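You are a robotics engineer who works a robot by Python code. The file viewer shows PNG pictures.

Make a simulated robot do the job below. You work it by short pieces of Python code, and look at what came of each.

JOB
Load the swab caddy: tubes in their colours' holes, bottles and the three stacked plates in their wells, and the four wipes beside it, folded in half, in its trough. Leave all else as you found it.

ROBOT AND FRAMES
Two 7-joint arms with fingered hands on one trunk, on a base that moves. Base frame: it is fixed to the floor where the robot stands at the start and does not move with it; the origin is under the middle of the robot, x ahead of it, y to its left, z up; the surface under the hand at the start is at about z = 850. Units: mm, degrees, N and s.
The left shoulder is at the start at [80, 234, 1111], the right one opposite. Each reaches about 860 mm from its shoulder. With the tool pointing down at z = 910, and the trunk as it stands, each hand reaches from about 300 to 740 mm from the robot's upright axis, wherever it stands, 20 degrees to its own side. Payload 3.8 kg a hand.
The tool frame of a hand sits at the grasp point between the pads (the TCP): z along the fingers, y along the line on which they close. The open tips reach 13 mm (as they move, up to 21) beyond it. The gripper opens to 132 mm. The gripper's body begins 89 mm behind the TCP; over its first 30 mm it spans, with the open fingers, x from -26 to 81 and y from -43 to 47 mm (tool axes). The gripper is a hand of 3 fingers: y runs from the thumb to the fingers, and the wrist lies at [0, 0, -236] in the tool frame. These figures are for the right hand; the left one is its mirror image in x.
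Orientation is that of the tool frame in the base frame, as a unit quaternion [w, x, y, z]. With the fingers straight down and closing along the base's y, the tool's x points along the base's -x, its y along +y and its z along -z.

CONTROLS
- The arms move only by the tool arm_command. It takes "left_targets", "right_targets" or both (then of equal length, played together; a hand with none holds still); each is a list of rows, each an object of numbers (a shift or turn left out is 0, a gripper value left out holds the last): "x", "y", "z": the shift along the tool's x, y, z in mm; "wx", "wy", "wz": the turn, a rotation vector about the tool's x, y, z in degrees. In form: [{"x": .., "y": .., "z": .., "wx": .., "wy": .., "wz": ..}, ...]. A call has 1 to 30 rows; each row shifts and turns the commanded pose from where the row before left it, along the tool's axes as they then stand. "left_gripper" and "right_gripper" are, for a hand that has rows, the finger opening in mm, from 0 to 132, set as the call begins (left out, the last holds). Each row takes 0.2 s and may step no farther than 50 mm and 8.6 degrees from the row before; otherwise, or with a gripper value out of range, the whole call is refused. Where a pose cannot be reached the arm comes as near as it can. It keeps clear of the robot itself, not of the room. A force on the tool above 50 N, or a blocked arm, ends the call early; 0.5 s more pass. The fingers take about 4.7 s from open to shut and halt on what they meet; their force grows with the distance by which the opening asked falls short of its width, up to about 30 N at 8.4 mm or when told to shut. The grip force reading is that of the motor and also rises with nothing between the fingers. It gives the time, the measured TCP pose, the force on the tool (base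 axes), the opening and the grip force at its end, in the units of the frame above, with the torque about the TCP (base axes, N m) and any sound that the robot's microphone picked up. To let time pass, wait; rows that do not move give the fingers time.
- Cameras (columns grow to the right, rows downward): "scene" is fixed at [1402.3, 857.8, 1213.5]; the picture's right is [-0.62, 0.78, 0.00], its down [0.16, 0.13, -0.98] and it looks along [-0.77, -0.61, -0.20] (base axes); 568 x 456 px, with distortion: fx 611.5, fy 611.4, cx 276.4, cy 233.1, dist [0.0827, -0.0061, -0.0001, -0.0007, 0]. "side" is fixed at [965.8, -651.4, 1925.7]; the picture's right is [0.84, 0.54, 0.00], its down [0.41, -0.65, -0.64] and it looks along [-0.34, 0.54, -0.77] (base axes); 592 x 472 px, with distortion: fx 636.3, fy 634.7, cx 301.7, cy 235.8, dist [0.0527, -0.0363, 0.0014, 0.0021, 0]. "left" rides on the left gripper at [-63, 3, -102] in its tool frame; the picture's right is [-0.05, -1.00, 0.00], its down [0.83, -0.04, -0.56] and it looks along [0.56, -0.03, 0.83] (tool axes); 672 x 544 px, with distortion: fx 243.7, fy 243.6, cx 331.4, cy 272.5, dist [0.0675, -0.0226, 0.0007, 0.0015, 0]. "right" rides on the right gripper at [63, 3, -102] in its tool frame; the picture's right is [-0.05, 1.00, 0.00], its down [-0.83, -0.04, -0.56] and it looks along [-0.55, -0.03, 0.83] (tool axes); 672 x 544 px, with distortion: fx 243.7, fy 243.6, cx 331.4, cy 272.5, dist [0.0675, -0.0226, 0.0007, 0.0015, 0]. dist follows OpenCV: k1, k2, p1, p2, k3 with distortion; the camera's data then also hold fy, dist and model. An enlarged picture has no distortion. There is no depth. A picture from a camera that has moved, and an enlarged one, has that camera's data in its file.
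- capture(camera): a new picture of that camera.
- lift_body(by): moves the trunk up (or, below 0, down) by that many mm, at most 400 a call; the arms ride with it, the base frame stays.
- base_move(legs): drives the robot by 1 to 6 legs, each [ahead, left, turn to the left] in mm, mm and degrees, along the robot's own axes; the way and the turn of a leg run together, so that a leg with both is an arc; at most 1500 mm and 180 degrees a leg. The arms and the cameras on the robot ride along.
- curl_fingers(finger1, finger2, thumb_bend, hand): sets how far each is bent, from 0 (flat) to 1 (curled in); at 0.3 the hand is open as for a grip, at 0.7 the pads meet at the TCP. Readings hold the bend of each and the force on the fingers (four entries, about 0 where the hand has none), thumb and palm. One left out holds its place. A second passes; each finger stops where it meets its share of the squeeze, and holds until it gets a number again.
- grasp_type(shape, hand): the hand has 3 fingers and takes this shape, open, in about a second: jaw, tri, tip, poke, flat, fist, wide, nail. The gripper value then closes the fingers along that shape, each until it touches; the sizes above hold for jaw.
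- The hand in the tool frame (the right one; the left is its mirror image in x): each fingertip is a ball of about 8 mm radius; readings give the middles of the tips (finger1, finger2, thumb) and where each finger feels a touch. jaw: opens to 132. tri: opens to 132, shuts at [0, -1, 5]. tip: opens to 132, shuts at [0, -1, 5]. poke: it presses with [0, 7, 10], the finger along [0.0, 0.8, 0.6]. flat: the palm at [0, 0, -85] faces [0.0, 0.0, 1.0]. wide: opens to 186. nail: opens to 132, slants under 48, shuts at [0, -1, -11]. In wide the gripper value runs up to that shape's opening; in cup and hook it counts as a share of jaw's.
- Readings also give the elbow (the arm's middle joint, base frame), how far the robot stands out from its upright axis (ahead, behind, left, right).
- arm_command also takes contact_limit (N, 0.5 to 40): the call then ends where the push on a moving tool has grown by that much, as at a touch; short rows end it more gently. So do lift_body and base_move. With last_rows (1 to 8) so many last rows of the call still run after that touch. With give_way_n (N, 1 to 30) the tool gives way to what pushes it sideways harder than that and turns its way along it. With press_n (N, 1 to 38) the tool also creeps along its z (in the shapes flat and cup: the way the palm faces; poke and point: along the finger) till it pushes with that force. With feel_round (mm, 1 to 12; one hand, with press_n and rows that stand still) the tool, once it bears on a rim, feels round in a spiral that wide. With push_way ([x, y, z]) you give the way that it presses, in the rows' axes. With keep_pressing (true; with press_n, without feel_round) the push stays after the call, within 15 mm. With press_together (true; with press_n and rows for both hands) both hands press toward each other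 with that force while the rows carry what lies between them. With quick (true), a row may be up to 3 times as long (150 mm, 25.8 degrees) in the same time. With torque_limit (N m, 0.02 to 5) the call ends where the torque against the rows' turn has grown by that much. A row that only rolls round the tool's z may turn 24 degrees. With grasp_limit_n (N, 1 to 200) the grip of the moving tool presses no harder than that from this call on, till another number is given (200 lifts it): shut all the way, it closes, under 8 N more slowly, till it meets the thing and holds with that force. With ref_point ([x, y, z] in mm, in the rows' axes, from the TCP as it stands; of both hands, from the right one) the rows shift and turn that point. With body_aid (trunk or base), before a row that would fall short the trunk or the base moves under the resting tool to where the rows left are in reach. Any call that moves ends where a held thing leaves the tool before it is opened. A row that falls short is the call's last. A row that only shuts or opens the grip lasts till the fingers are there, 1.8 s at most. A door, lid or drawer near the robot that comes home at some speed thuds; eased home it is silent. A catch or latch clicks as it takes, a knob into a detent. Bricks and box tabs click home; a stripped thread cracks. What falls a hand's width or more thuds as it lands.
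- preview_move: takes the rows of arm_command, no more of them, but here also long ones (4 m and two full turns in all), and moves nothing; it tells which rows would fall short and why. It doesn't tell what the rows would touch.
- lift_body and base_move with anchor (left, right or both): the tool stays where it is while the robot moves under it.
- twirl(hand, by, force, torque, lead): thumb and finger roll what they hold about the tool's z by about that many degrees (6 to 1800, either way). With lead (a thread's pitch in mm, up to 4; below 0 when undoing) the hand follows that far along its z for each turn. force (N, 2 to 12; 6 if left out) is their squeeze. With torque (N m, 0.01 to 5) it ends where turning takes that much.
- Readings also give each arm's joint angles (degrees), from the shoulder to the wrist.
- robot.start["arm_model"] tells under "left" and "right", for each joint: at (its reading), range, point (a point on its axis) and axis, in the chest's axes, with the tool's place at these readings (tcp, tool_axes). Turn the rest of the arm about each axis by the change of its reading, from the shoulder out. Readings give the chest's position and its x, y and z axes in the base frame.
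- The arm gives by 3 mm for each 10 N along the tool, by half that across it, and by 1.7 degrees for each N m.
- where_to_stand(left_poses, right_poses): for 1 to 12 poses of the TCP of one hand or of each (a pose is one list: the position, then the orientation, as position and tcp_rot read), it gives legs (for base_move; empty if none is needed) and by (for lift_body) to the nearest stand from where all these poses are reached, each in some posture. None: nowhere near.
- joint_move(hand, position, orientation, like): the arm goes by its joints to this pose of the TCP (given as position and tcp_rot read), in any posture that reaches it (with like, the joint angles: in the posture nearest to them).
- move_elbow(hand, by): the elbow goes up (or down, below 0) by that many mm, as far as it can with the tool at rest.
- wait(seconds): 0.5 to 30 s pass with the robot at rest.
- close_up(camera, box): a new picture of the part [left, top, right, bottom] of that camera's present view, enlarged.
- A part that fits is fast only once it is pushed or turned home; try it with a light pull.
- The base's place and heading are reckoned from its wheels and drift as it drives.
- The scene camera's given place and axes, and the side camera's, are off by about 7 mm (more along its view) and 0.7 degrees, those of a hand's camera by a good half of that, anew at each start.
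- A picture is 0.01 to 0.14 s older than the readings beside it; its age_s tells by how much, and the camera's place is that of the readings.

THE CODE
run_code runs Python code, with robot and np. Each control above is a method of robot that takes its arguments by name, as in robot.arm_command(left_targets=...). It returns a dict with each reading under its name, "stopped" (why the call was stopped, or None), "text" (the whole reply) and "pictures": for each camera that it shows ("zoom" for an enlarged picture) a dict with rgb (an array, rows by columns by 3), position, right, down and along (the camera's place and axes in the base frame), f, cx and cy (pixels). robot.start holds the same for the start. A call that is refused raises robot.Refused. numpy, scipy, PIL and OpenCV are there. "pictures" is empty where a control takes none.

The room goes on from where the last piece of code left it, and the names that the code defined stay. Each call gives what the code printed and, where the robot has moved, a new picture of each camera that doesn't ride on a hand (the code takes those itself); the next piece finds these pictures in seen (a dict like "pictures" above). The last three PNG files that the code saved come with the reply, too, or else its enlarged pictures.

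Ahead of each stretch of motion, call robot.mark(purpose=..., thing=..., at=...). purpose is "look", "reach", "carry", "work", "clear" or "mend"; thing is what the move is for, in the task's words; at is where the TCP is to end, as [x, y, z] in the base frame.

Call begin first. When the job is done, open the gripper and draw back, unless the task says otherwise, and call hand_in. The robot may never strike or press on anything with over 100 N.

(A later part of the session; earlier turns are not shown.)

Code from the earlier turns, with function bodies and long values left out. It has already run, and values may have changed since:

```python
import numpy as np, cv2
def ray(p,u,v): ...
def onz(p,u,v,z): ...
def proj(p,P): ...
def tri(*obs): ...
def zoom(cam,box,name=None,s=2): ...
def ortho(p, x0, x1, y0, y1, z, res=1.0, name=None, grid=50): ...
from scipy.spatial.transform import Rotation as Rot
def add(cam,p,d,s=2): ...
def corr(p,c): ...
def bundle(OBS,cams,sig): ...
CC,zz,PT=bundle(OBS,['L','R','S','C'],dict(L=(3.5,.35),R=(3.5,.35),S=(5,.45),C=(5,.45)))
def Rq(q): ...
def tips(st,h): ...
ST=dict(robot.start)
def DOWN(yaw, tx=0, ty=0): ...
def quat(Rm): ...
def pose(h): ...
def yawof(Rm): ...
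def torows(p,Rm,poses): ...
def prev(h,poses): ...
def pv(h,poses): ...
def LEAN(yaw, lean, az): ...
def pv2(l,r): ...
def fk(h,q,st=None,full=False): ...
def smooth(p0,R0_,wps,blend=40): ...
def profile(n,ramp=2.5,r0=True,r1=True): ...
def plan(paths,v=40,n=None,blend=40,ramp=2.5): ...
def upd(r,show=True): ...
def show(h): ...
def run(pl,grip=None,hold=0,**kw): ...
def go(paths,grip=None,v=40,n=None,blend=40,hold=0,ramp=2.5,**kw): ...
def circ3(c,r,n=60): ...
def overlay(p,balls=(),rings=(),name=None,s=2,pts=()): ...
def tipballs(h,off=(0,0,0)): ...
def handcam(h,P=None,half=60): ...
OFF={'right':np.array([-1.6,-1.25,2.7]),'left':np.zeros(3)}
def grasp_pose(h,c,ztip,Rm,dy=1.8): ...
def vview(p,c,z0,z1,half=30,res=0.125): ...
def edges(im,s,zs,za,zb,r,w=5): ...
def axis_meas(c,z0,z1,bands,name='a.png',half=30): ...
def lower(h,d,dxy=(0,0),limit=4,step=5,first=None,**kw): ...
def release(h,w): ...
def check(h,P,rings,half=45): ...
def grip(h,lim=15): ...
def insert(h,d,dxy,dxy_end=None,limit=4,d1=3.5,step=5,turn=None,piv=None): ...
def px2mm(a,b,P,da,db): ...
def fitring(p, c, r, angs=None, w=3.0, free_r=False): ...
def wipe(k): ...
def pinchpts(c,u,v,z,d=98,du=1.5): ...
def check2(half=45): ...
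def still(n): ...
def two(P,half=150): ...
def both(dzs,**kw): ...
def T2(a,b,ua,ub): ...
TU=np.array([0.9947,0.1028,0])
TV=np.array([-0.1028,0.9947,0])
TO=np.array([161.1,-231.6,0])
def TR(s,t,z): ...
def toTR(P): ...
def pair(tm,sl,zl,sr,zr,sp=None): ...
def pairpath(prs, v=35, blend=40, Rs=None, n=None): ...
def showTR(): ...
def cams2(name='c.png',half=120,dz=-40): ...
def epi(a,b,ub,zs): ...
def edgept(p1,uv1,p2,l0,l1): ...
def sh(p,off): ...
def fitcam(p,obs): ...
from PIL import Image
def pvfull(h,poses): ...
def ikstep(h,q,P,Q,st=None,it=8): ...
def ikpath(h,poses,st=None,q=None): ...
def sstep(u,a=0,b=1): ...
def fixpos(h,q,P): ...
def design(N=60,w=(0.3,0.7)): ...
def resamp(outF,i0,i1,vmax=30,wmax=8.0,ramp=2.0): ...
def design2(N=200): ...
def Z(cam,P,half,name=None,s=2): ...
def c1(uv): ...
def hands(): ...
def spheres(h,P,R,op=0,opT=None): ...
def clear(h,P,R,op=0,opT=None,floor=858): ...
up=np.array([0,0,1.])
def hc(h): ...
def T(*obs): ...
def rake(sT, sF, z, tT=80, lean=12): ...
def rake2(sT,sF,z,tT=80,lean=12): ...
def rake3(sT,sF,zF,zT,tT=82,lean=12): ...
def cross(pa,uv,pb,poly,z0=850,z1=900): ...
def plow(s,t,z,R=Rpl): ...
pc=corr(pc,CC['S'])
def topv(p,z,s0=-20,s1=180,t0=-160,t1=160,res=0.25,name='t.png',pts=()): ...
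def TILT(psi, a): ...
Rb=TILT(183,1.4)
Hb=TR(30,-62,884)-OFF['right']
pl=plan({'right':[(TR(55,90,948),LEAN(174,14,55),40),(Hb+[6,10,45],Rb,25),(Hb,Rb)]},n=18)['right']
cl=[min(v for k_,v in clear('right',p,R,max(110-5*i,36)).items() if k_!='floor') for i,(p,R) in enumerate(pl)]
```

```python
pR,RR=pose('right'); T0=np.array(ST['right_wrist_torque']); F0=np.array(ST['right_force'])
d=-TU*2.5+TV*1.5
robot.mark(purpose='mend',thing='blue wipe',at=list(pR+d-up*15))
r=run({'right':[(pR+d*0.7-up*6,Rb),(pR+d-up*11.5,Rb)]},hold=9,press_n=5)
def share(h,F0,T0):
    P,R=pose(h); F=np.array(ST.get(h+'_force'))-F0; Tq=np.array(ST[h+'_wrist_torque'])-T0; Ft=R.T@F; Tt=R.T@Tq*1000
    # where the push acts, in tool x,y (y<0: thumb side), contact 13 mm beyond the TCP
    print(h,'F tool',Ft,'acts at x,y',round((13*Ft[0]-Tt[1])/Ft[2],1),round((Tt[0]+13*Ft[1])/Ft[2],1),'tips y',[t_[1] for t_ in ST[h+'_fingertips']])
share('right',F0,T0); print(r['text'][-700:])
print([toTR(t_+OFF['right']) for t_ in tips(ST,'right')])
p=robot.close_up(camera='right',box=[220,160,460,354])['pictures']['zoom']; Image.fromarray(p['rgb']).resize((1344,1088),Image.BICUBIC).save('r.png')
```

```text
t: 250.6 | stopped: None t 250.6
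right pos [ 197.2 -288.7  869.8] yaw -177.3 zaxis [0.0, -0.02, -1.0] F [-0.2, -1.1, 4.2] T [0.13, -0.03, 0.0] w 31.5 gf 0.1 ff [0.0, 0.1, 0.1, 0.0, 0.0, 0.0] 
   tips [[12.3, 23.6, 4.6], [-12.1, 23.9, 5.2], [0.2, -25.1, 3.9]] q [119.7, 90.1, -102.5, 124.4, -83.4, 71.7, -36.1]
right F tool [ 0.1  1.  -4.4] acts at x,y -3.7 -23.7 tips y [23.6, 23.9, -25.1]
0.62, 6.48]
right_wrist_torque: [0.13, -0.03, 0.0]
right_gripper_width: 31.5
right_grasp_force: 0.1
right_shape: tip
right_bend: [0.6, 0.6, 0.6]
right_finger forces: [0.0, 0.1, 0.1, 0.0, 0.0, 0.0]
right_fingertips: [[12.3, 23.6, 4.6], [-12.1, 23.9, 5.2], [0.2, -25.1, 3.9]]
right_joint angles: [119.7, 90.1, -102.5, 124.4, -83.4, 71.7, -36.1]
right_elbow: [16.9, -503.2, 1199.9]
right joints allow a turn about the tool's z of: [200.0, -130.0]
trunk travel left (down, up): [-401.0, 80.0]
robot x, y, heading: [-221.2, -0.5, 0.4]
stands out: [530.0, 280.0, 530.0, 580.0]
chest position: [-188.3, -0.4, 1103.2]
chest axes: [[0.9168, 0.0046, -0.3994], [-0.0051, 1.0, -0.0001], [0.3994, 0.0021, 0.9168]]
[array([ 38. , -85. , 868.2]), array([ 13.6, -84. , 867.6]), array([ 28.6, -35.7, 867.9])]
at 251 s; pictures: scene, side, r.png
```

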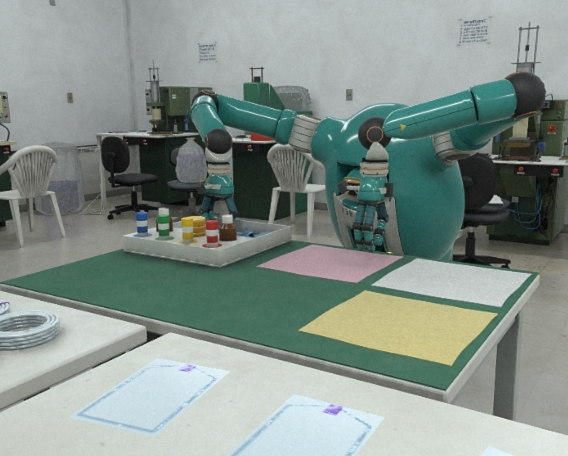

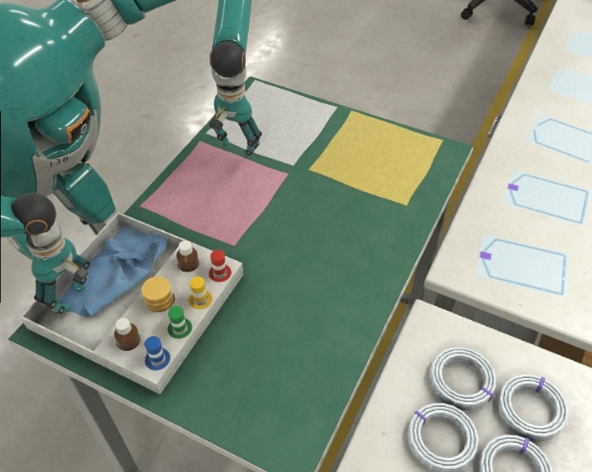

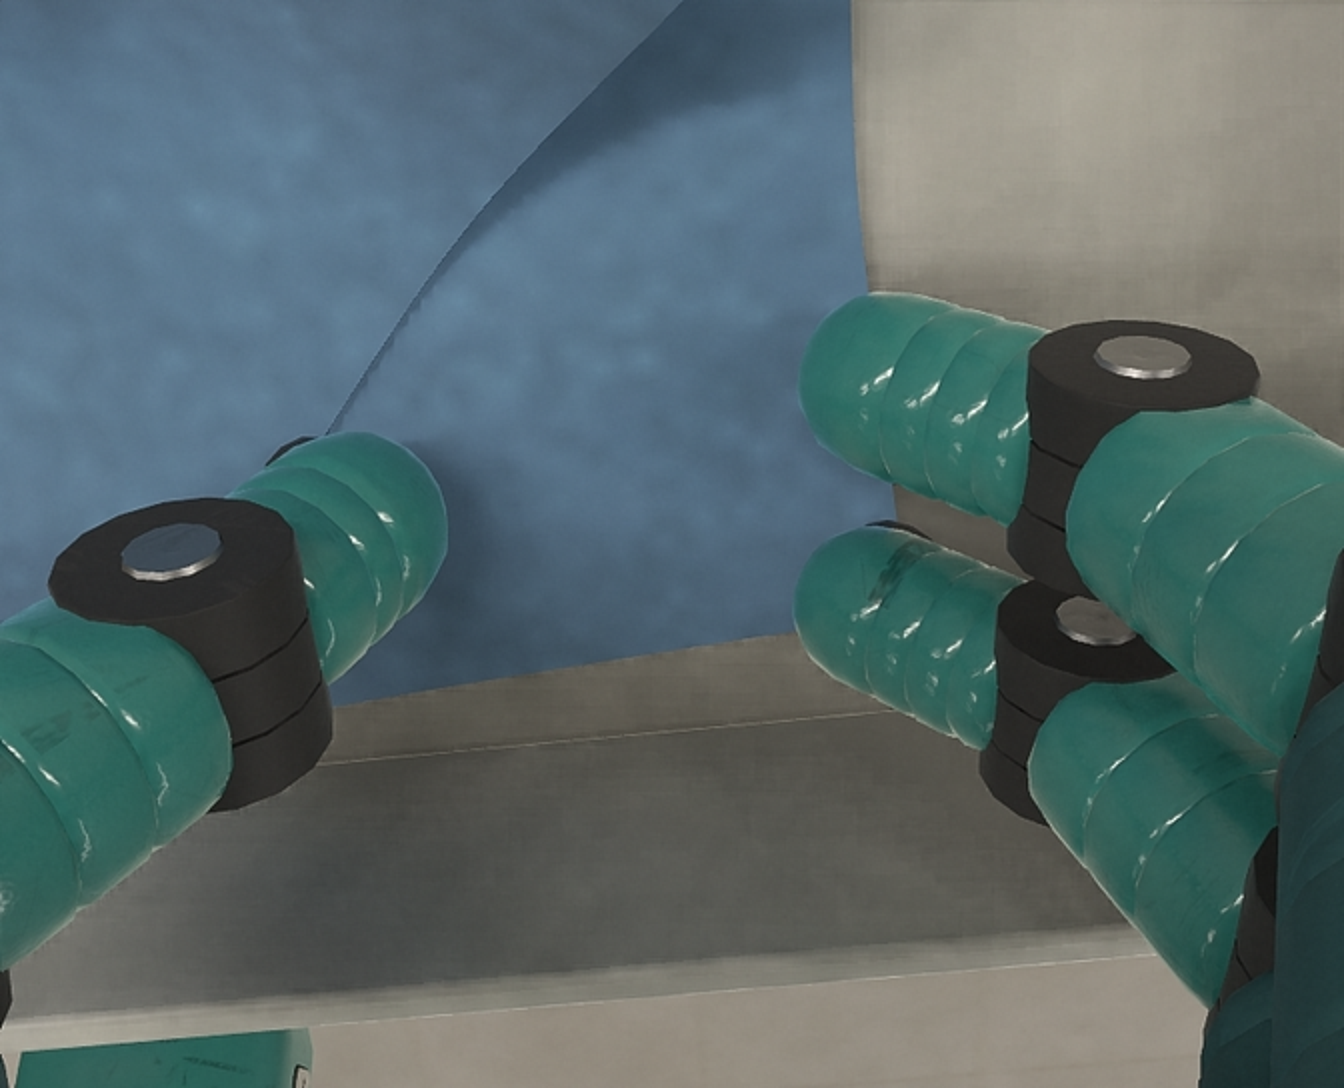

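```python
def rock(h,a,piv,hold=3,press=5):
    # turn by a degrees about the tool's x, about the point piv (tool frame); a>0 lowers the fingers
    P,R=pose(h); Q=R@Rot.from_euler('x',a,degrees=True).as_matrix(); piv=np.array(piv,float)
    return (P+R@piv-Q@piv,Q)
q_=rock('right',2.0,[0,-25,13]); print([(q_[0]+q_[1]@np.array(v_))[2] for v_ in([0,24,5.],[0,-25,4])])
r=run({'right':[q_]},hold=3,press_n=5); share('right',F0,T0)
print([toTR(t_+OFF['right']) for t_ in tips(ST,'right')])
a=Z('side',TR(28,-55,865),42,'a.png')
```

```text
[np.float64(863.571052660491), np.float64(865.3019334358786)]
t: 251.8 | stopped: None t 251.8
right pos [ 197.3 -289.1  869.7] yaw -177.2 zaxis [0.002, 0.006, -1.0] F [-0.7, -0.2, 4.4] T [-0.04, -0.01, 0.0] w 32.4 gf 0.0 ff [0.0, 0.1, 0.0, 0.0, 0.1, 0.0] 
   tips [[12.3, 23.6, 4.6], [-12.1, 23.9, 5.2], [-0.3, -26.5, 4.2]] q [119.2, 91.1, -102.2, 124.3, -82.7, 70.6, -37.4]
right F tool [-0.4 -0.  -4.6] acts at x,y -8.4 17.1 tips y [23.6, 23.9, -26.5]
[array([ 38.1, -85.3, 867.5]), array([ 13.7, -84.3, 866.8]), array([ 28.2, -34.6, 868.2])]
at 252 s; pictures: scene, side, a.png
```

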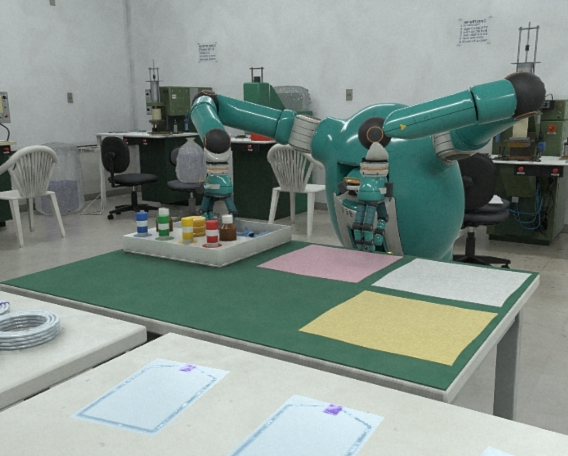

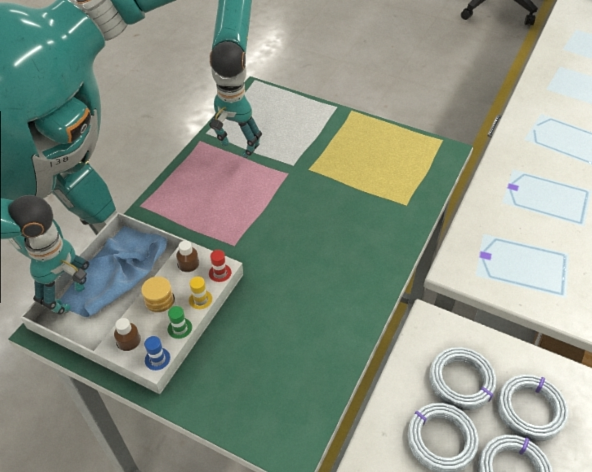

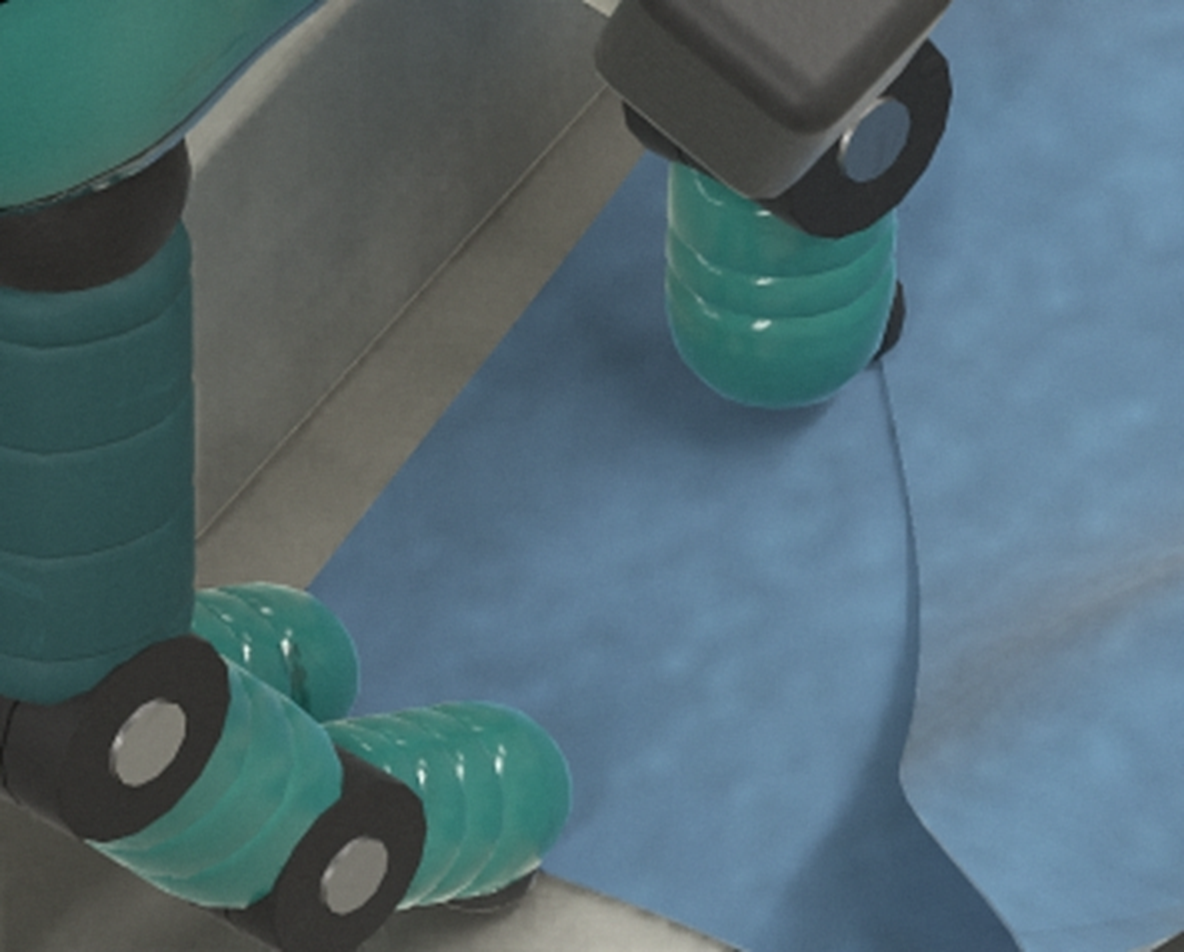

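```python
q_=rock('right',-0.5,[0,0,13])
r=run({'right':[q_]},hold=3,press_n=8); share('right',F0,T0)
r=upd(robot.arm_command(right_targets=still(8),right_gripper=0,press_n=8,grasp_limit_n=20)); show('right'); share('right',F0,T0)
a=Z('side',TR(28,-55,865),50,'a.png')
p=robot.close_up(camera='right',box=[220,160,460,354])['pictures']['zoom']; Image.fromarray(p['rgb']).resize((1344,1088),Image.BICUBIC).save('r.png')
```

```text
t: 252.8 | stopped: None t 252.8
right pos [ 197.1 -288.3  869.7] yaw -177.1 zaxis [0.006, -0.004, -1.0] F [-0.4, -0.1, 9.8] T [0.03, 0.0, -0.02] w 31.5 gf 0.1 ff [0.0, 0.0, 0.0, 0.0, 0.1, 0.0] 
   tips [[12.3, 23.6, 4.6], [-12.1, 23.9, 5.2], [-0.4, -24.9, 3.6]] q [119.2, 90.8, -102.2, 124.5, -83.2, 70.9, -36.9]
right F tool [ -0.   -0.1 -10. ] acts at x,y -5.0 0.8 tips y [23.6, 23.9, -24.9]
t: 256.4 | stopped: None t 256.4
right pos [ 197.8 -287.9  869.5] yaw -177.1 zaxis [0.006, -0.002, -1.0] F [-0.6, -0.2, 9.2] T [0.09, -0.02, 0.01] w 0.0 gf 19.9 ff [0.0, 0.0, 0.1, 0.0, 0.0, 0.0] 
   tips [[12.5, 5.1, 5.6], [-11.7, 5.5, 5.5], [0.7, -7.2, 4.8]] q [119.0, 90.7, -102.0, 124.5, -83.2, 70.9, -36.9]
right F tool [-0.2  0.  -9.4] acts at x,y -2.6 -5.5 tips y [5.1, 5.5, -7.2]
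at 256 s; pictures: scene, side, a.png, r.png
```

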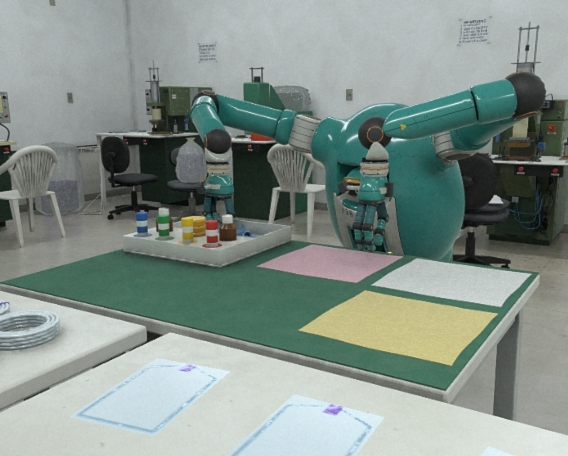

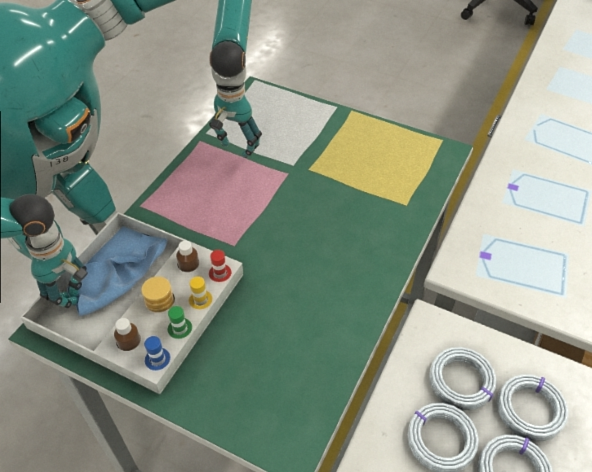

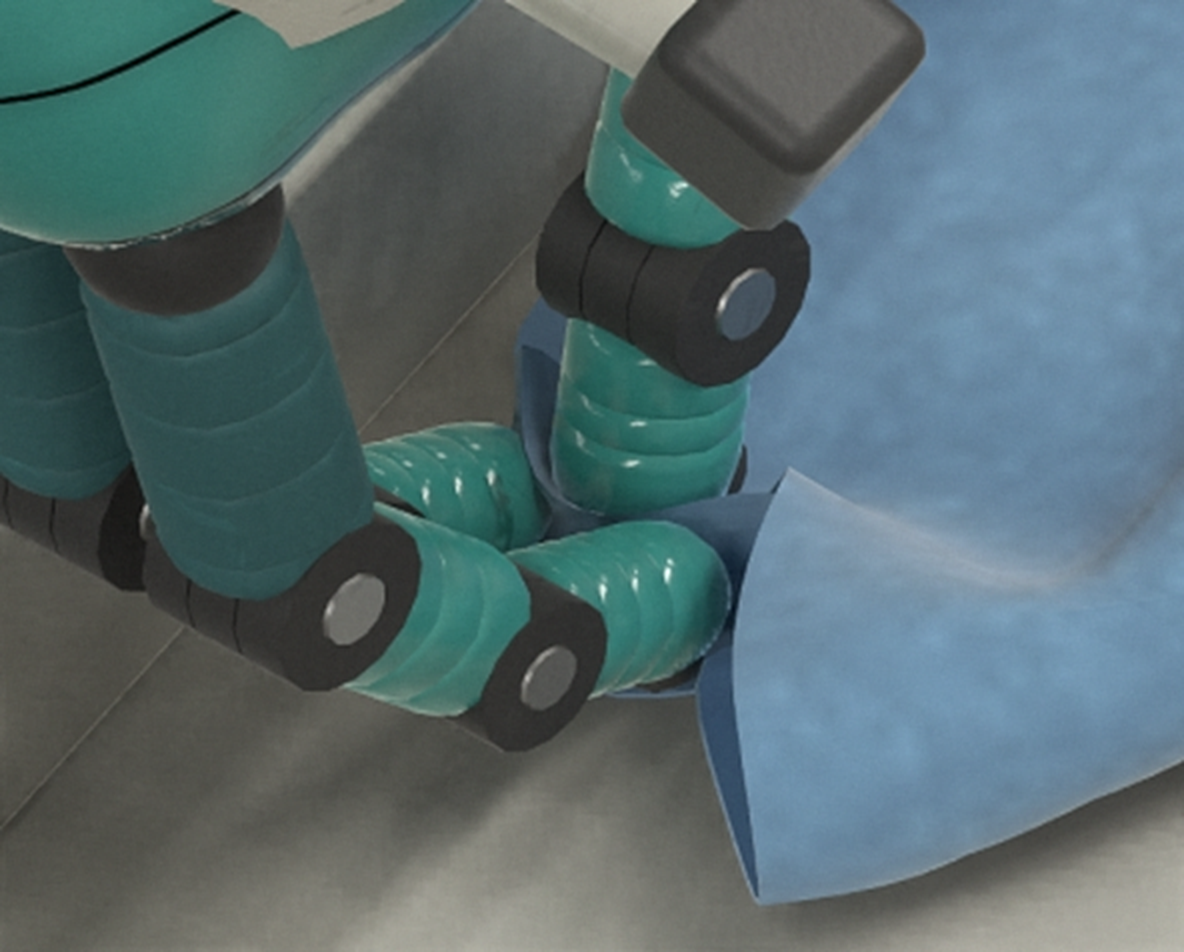

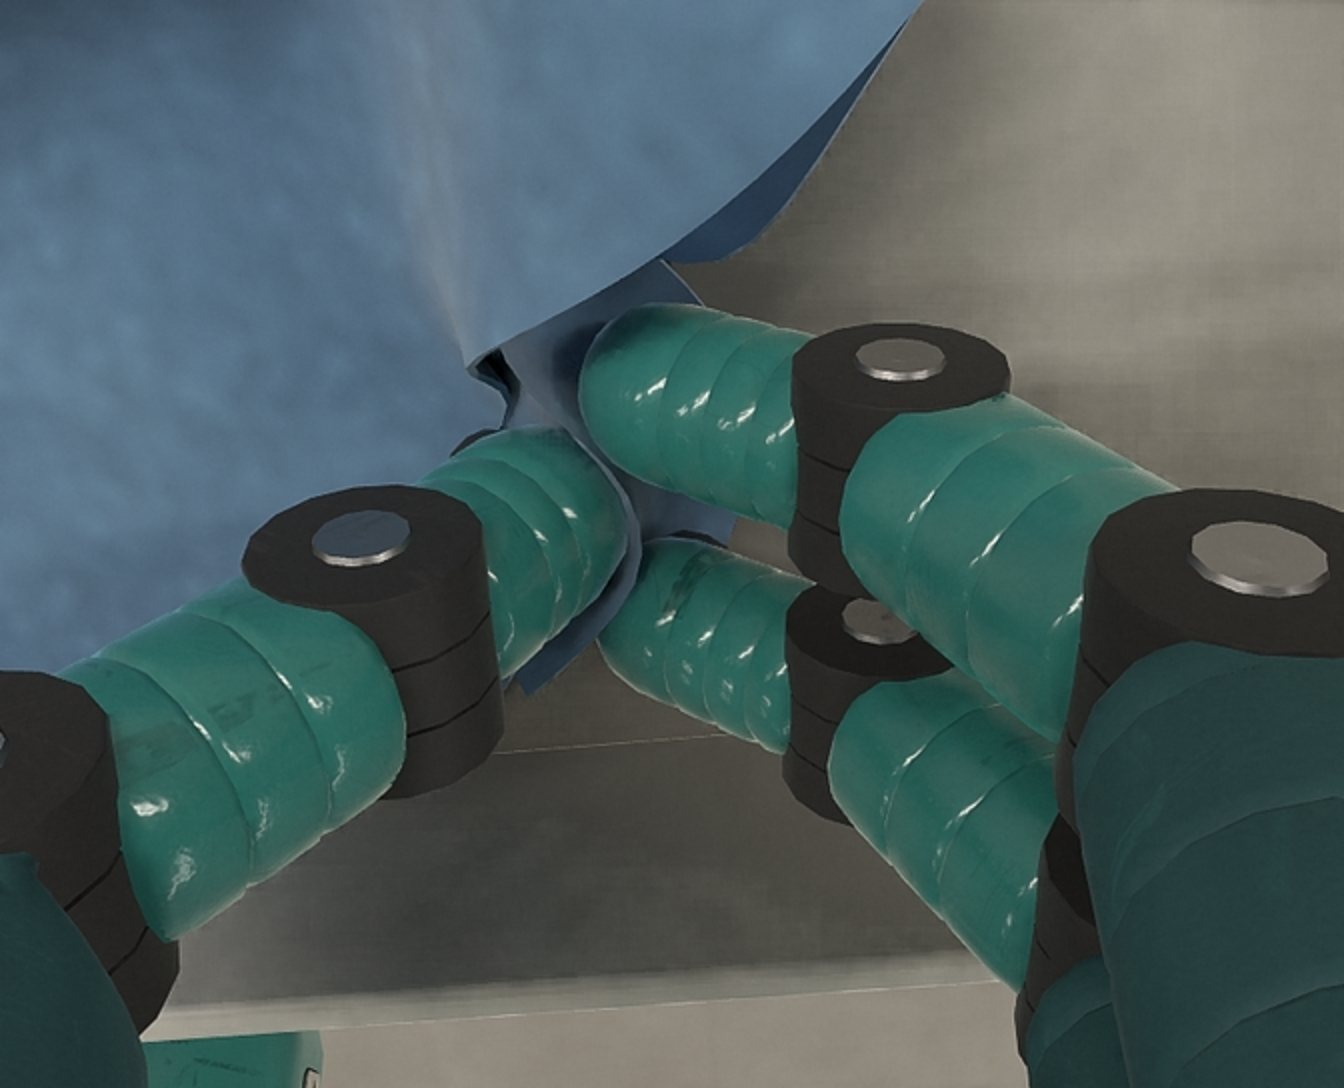

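```python
pR,RR=pose('right'); pL,RL=pose('left')
Rt=TR(38,-104,897)-OFF['right']; HL=TR(34,72,925)-OFF['left']; RbL=DOWN(185.8)
plR=plan({'right':[(pR+up*12,RR,6),(Rt,DOWN(185.8))]},n=12)['right']
plL=plan({'left':[(pL+[-25,-120,45],DOWN(245),60),(HL+[0,40,25],DOWN(192),25),(HL,RbL)]},n=17)['left']
plR+=[plR[-1]]*5
cl=[min(v for k_,v in clear('right',p,R,4).items() if k_!='floor') for p,R in plR]; cl2=[min(v for k_,v in clear('left',p,R,48).items() if k_!='floor') for p,R in plL]; t=pv2(plL,plR); print(t,cl,cl2)
if t.startswith('every') and min(cl[2:])>=2 and min(cl2)>2:
    robot.mark(purpose='mend',thing='blue wipe',at=list(HL))
    r=run({'left':plL,'right':plR},grip={'left':38})
    a=Z('side',TR(60,0,880),150,'a.png'); ps=hands()
```

```text
every row is in reach [1, 1, 1, 3, 5, 7, 9, 11, 12, 13, 11, 10, 10, 10, 10, 10, 10] [222, 212, 199, 179, 153, 126, 108, 89, 72, 57, 46, 44, 48, 43, 39, 31, 26]
at 256 s; pictures: scene, side
```

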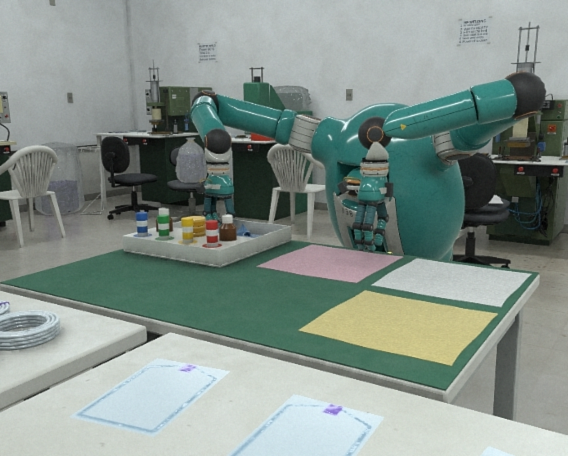

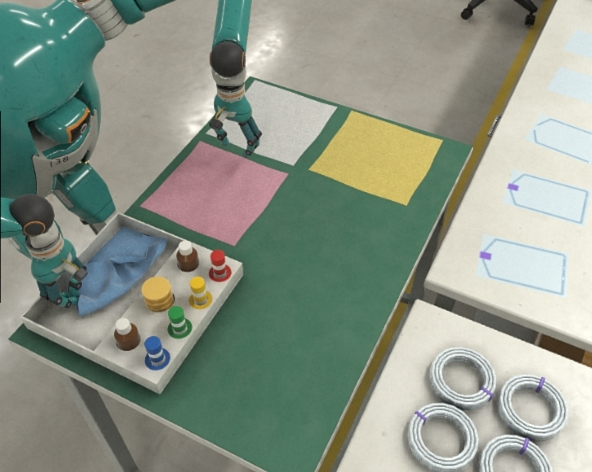

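```python
robot.mark(purpose='mend',thing='blue wipe',at=list(HL))
r=run({'left':plL,'right':plR},grip={'left':38}); showTR()
a=Z('side',TR(60,0,880),150,'a.png'); ps=hands()
```

```text
t: 260.3 | stopped: None t 260.3
left pos [ 187.4 -151.9  925.5] yaw -174.3 zaxis [-0.0, 0.002, -1.0] F [0.6, 0.5, -0.3] T [-0.05, 0.09, 0.01] w 37.7 gf 0.1 ff [0.1, 0.1, 0.0, 0.1, 0.0, 0.0] 
   tips [[-11.5, 27.4, 5.5], [11.5, 27.2, 4.9], [0.0, -28.7, 4.4]] q [130.1, 17.1, -84.8, 81.1, 106.7, -81.8, 5.4]
right pos [ 211.7 -331.4  891.2] yaw -174.3 zaxis [-0.002, -0.0, -1.0] F [-0.4, -0.4, 0.1] T [0.07, -0.06, 0.0] w 0.0 gf 20.0 ff [0.0, 0.1, 0.1, 0.1, 0.0, 0.0] 
   tips [[12.5, 5.1, 5.6], [-11.7, 5.5, 5.5], [0.7, -7.2, 4.8]] q [119.4, 95.6, -100.4, 119.0, -79.5, 74.7, -50.0]
left s,t,z [ 34.8  71.5 924.5]
right s,t,z [  37.  -104.7  893.7]
at 260 s; pictures: scene, side, a.png, l.png, r.png
```

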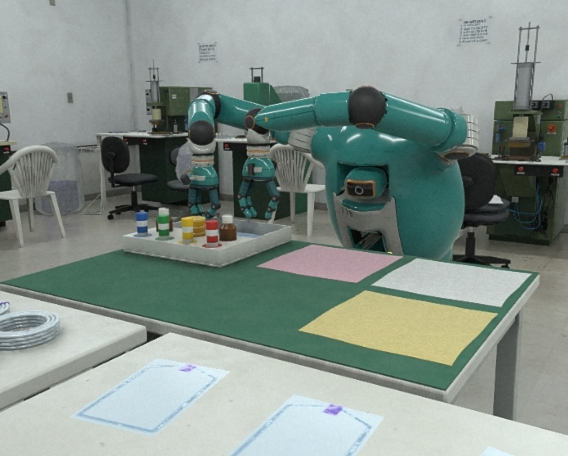

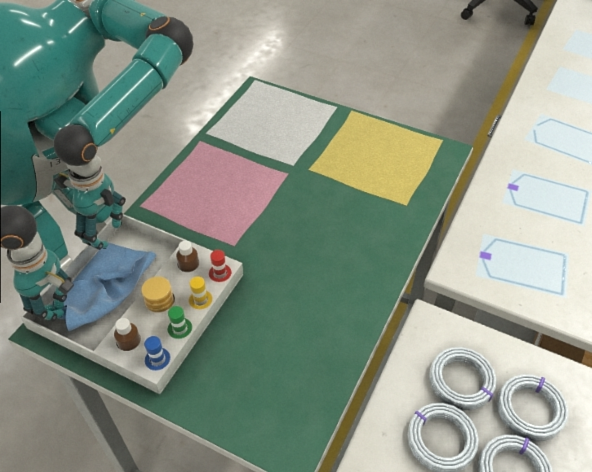

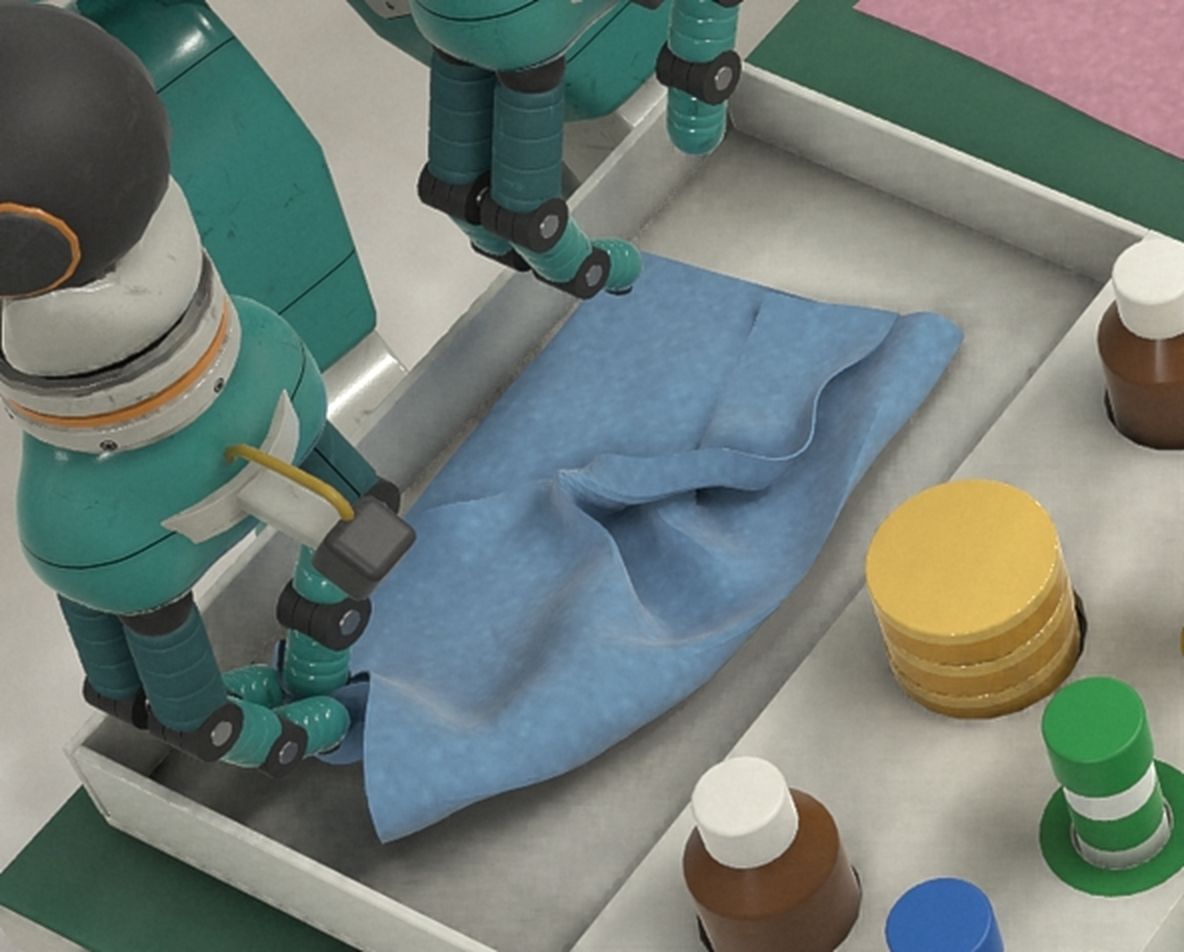

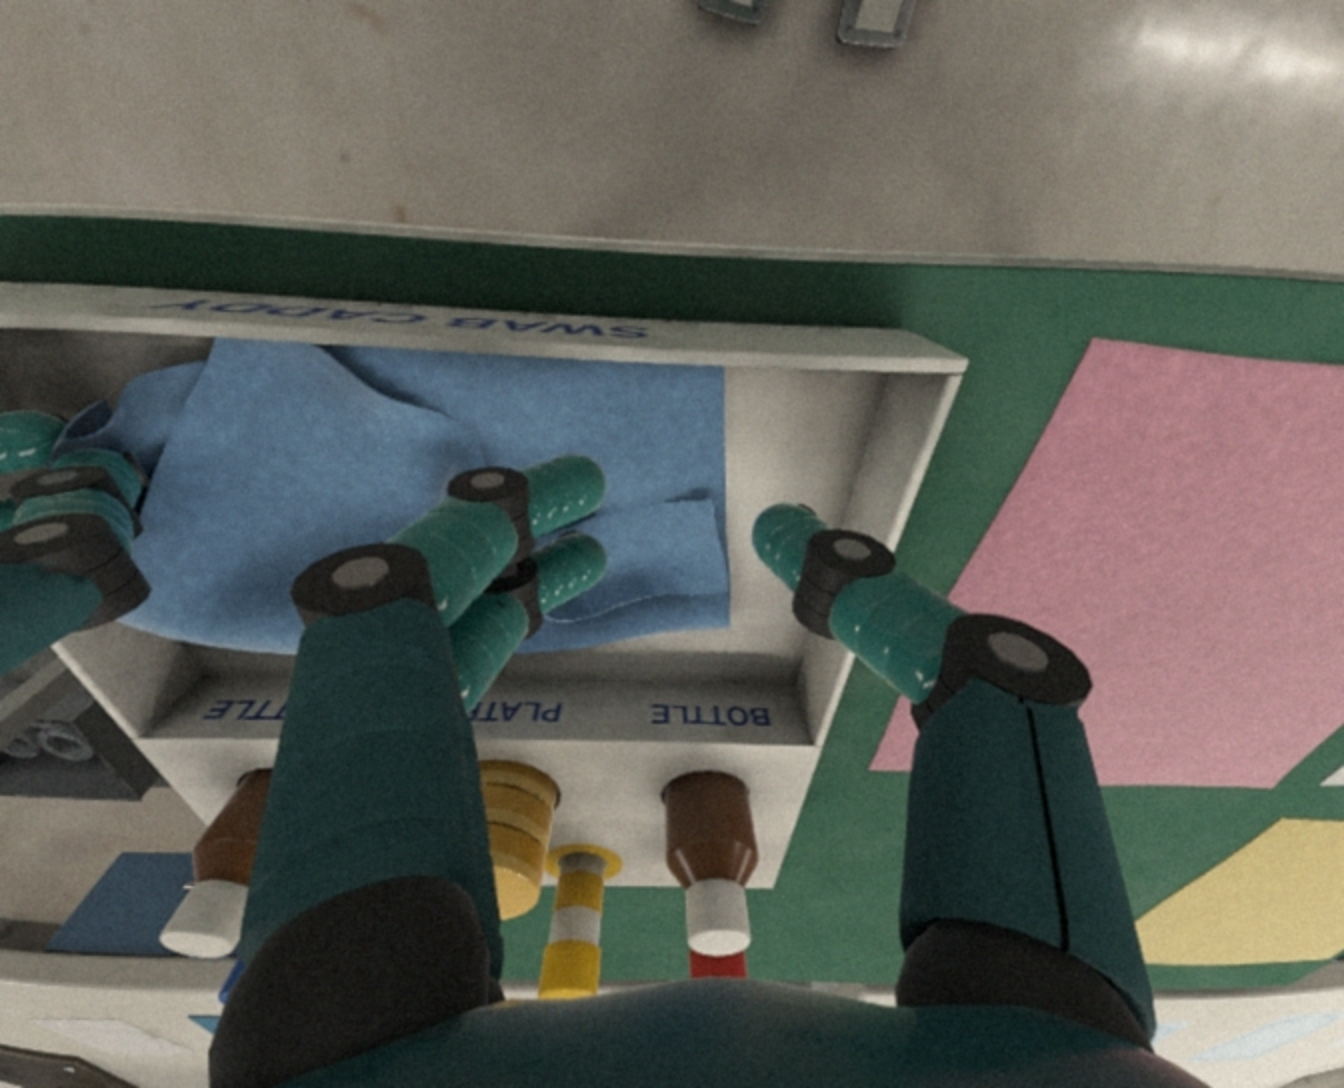

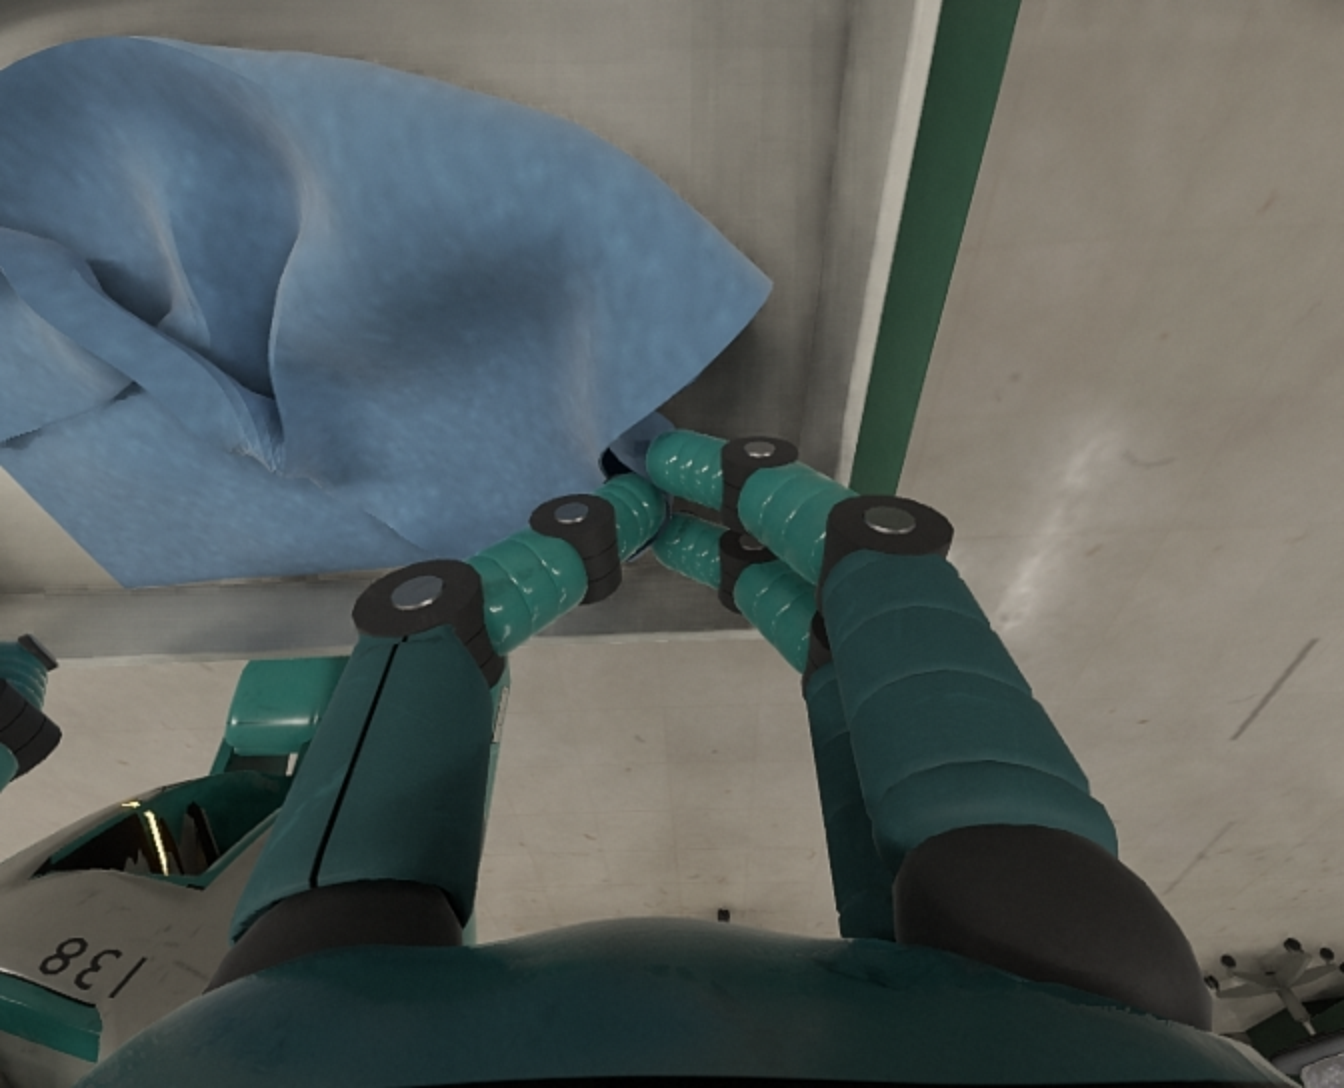

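```python
pc=corr(robot.close_up(camera='side',box=[40,200,200,329])['pictures']['zoom'],CC['S'])
topv(pc,859,-20,130,-40,150,res=0.2,name='t.png',pts=[(27,92),(15,37),(39,37)])
plf=dict(ps['left']); plf['position']=np.array(plf['position'])+OFF['left']; topv(plf,859,-20,130,-40,150,res=0.2,name='t2.png',pts=[(27,92),(15,37),(39,37)])
a=Z('side',pose('left')[0],50,'a.png')
for t_ in tips(ST,'left'): print(toTR(t_+OFF['left']),(proj(a,t_+OFF['left'])[0]+.5)*2-.5)
print('wall corner in left cam',toTR(onz(plf,*c1((962,367)),891.8)),toTR(onz(plf,*c1((812,743)),891.8)))
```

```text
[ 23.3  44.1 918.9] [322.8 715.9]
[ 46.3  44.3 919.5] [510.8 792.1]
[ 34.9 100.2 920.2] [765. 362.]
wall corner in left cam [  2.6 148.5 891.8] [165.  144.9 891.8]
at 260 s; pictures: t.png, t2.png, a.png
```

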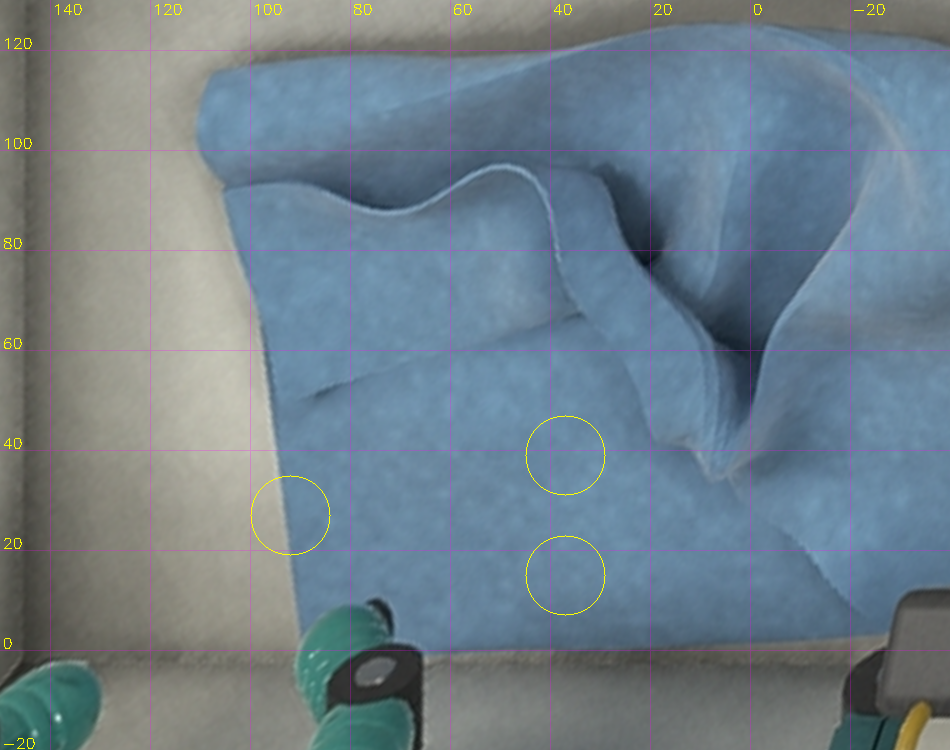

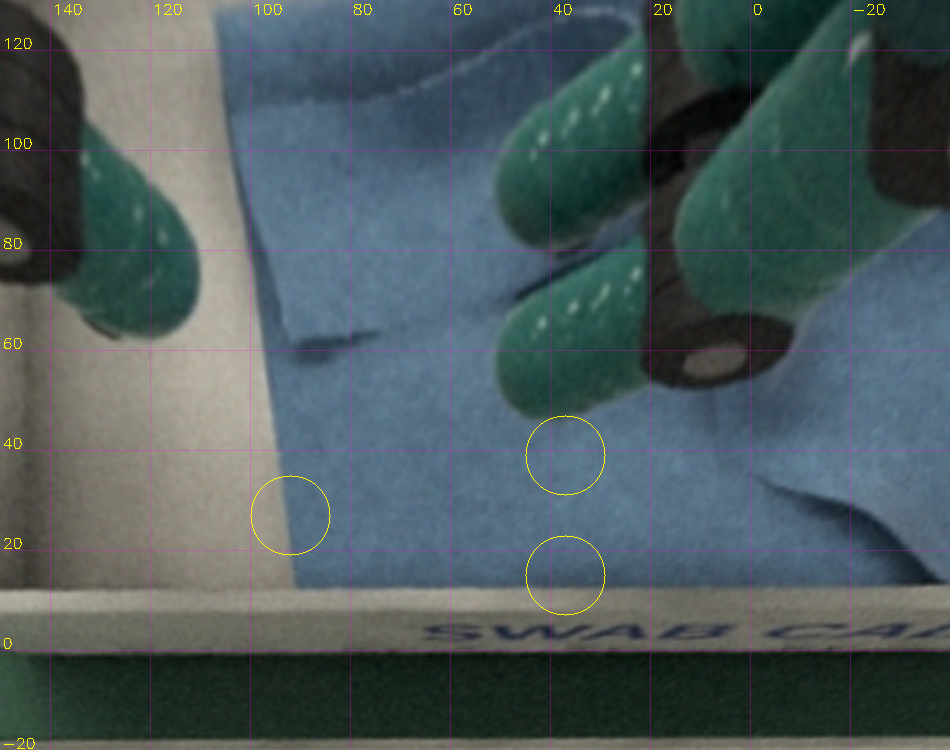

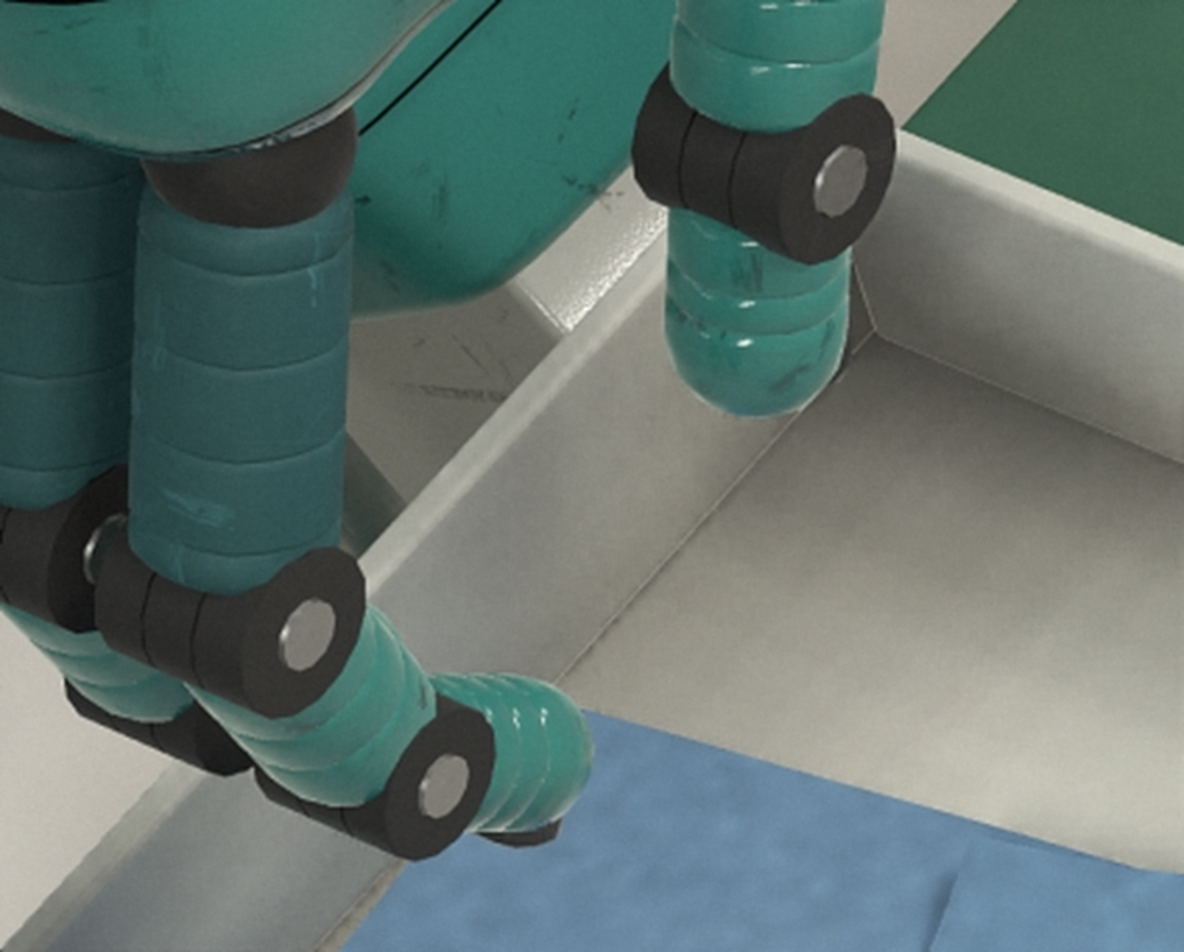

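```python
pL,RL=pose('left'); TL0=np.array(ST['left_wrist_torque']); FL0=np.array(ST['left_force'])
G=TR(30,59,877)-OFF['left']
robot.mark(purpose='mend',thing='blue wipe',at=list(G-up*6))
r=go({'left':[(G+up*22,RbL,10),(G,RbL)]},v=14,ramp=1.5)
TL0=np.array(ST['left_wrist_torque']); FL0=np.array(ST['left_force'])
r=upd(robot.arm_command(left_targets=still(8),press_n=8)); show('left'); share('left',FL0,TL0)
p=robot.close_up(camera='left',box=[220,160,460,354])['pictures']['zoom']; Image.fromarray(p['rgb']).resize((1344,1088),Image.BICUBIC).save('l.png')
a=Z('side',TR(35,55,870),60,'a.png')
```

```text
t: 261.8 | stopped: None t 261.8
left pos [ 183.1 -164.9  878.5] yaw -174.3 zaxis [0.0, 0.0, -1.0] F [0.6, 0.6, 0.3] T [-0.07, 0.09, 0.0] w 37.7 gf 0.1 ff [0.1, 0.1, 0.0, 0.0, 0.0, 0.1] 
   tips [[-11.5, 27.4, 5.5], [11.5, 27.2, 4.9], [0.0, -28.7, 4.4]] q [127.2, 13.3, -88.0, 79.5, 103.9, -77.7, 6.5]
t: 263.9 | stopped: None t 263.9
left pos [ 183.3 -165.3  872.6] yaw -174.2 zaxis [0.0, -0.004, -1.0] F [0.1, 1.1, 8.5] T [-0.06, 0.11, 0.0] w 38.9 gf 0.1 ff [0.1, 0.1, 0.1, 0.0, 0.1, 0.1] 
   tips [[-11.2, 25.2, 5.1], [11.5, 27.2, 4.9], [0.0, -28.7, 4.4]] q [126.6, 13.0, -88.2, 79.5, 103.2, -77.2, 6.6]
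left F tool [-0.4 -0.5 -8.2] acts at x,y -1.6 -0.6 tips y [25.2, 27.2, -28.7]
at 264 s; pictures: scene, side, l.png, a.png
```

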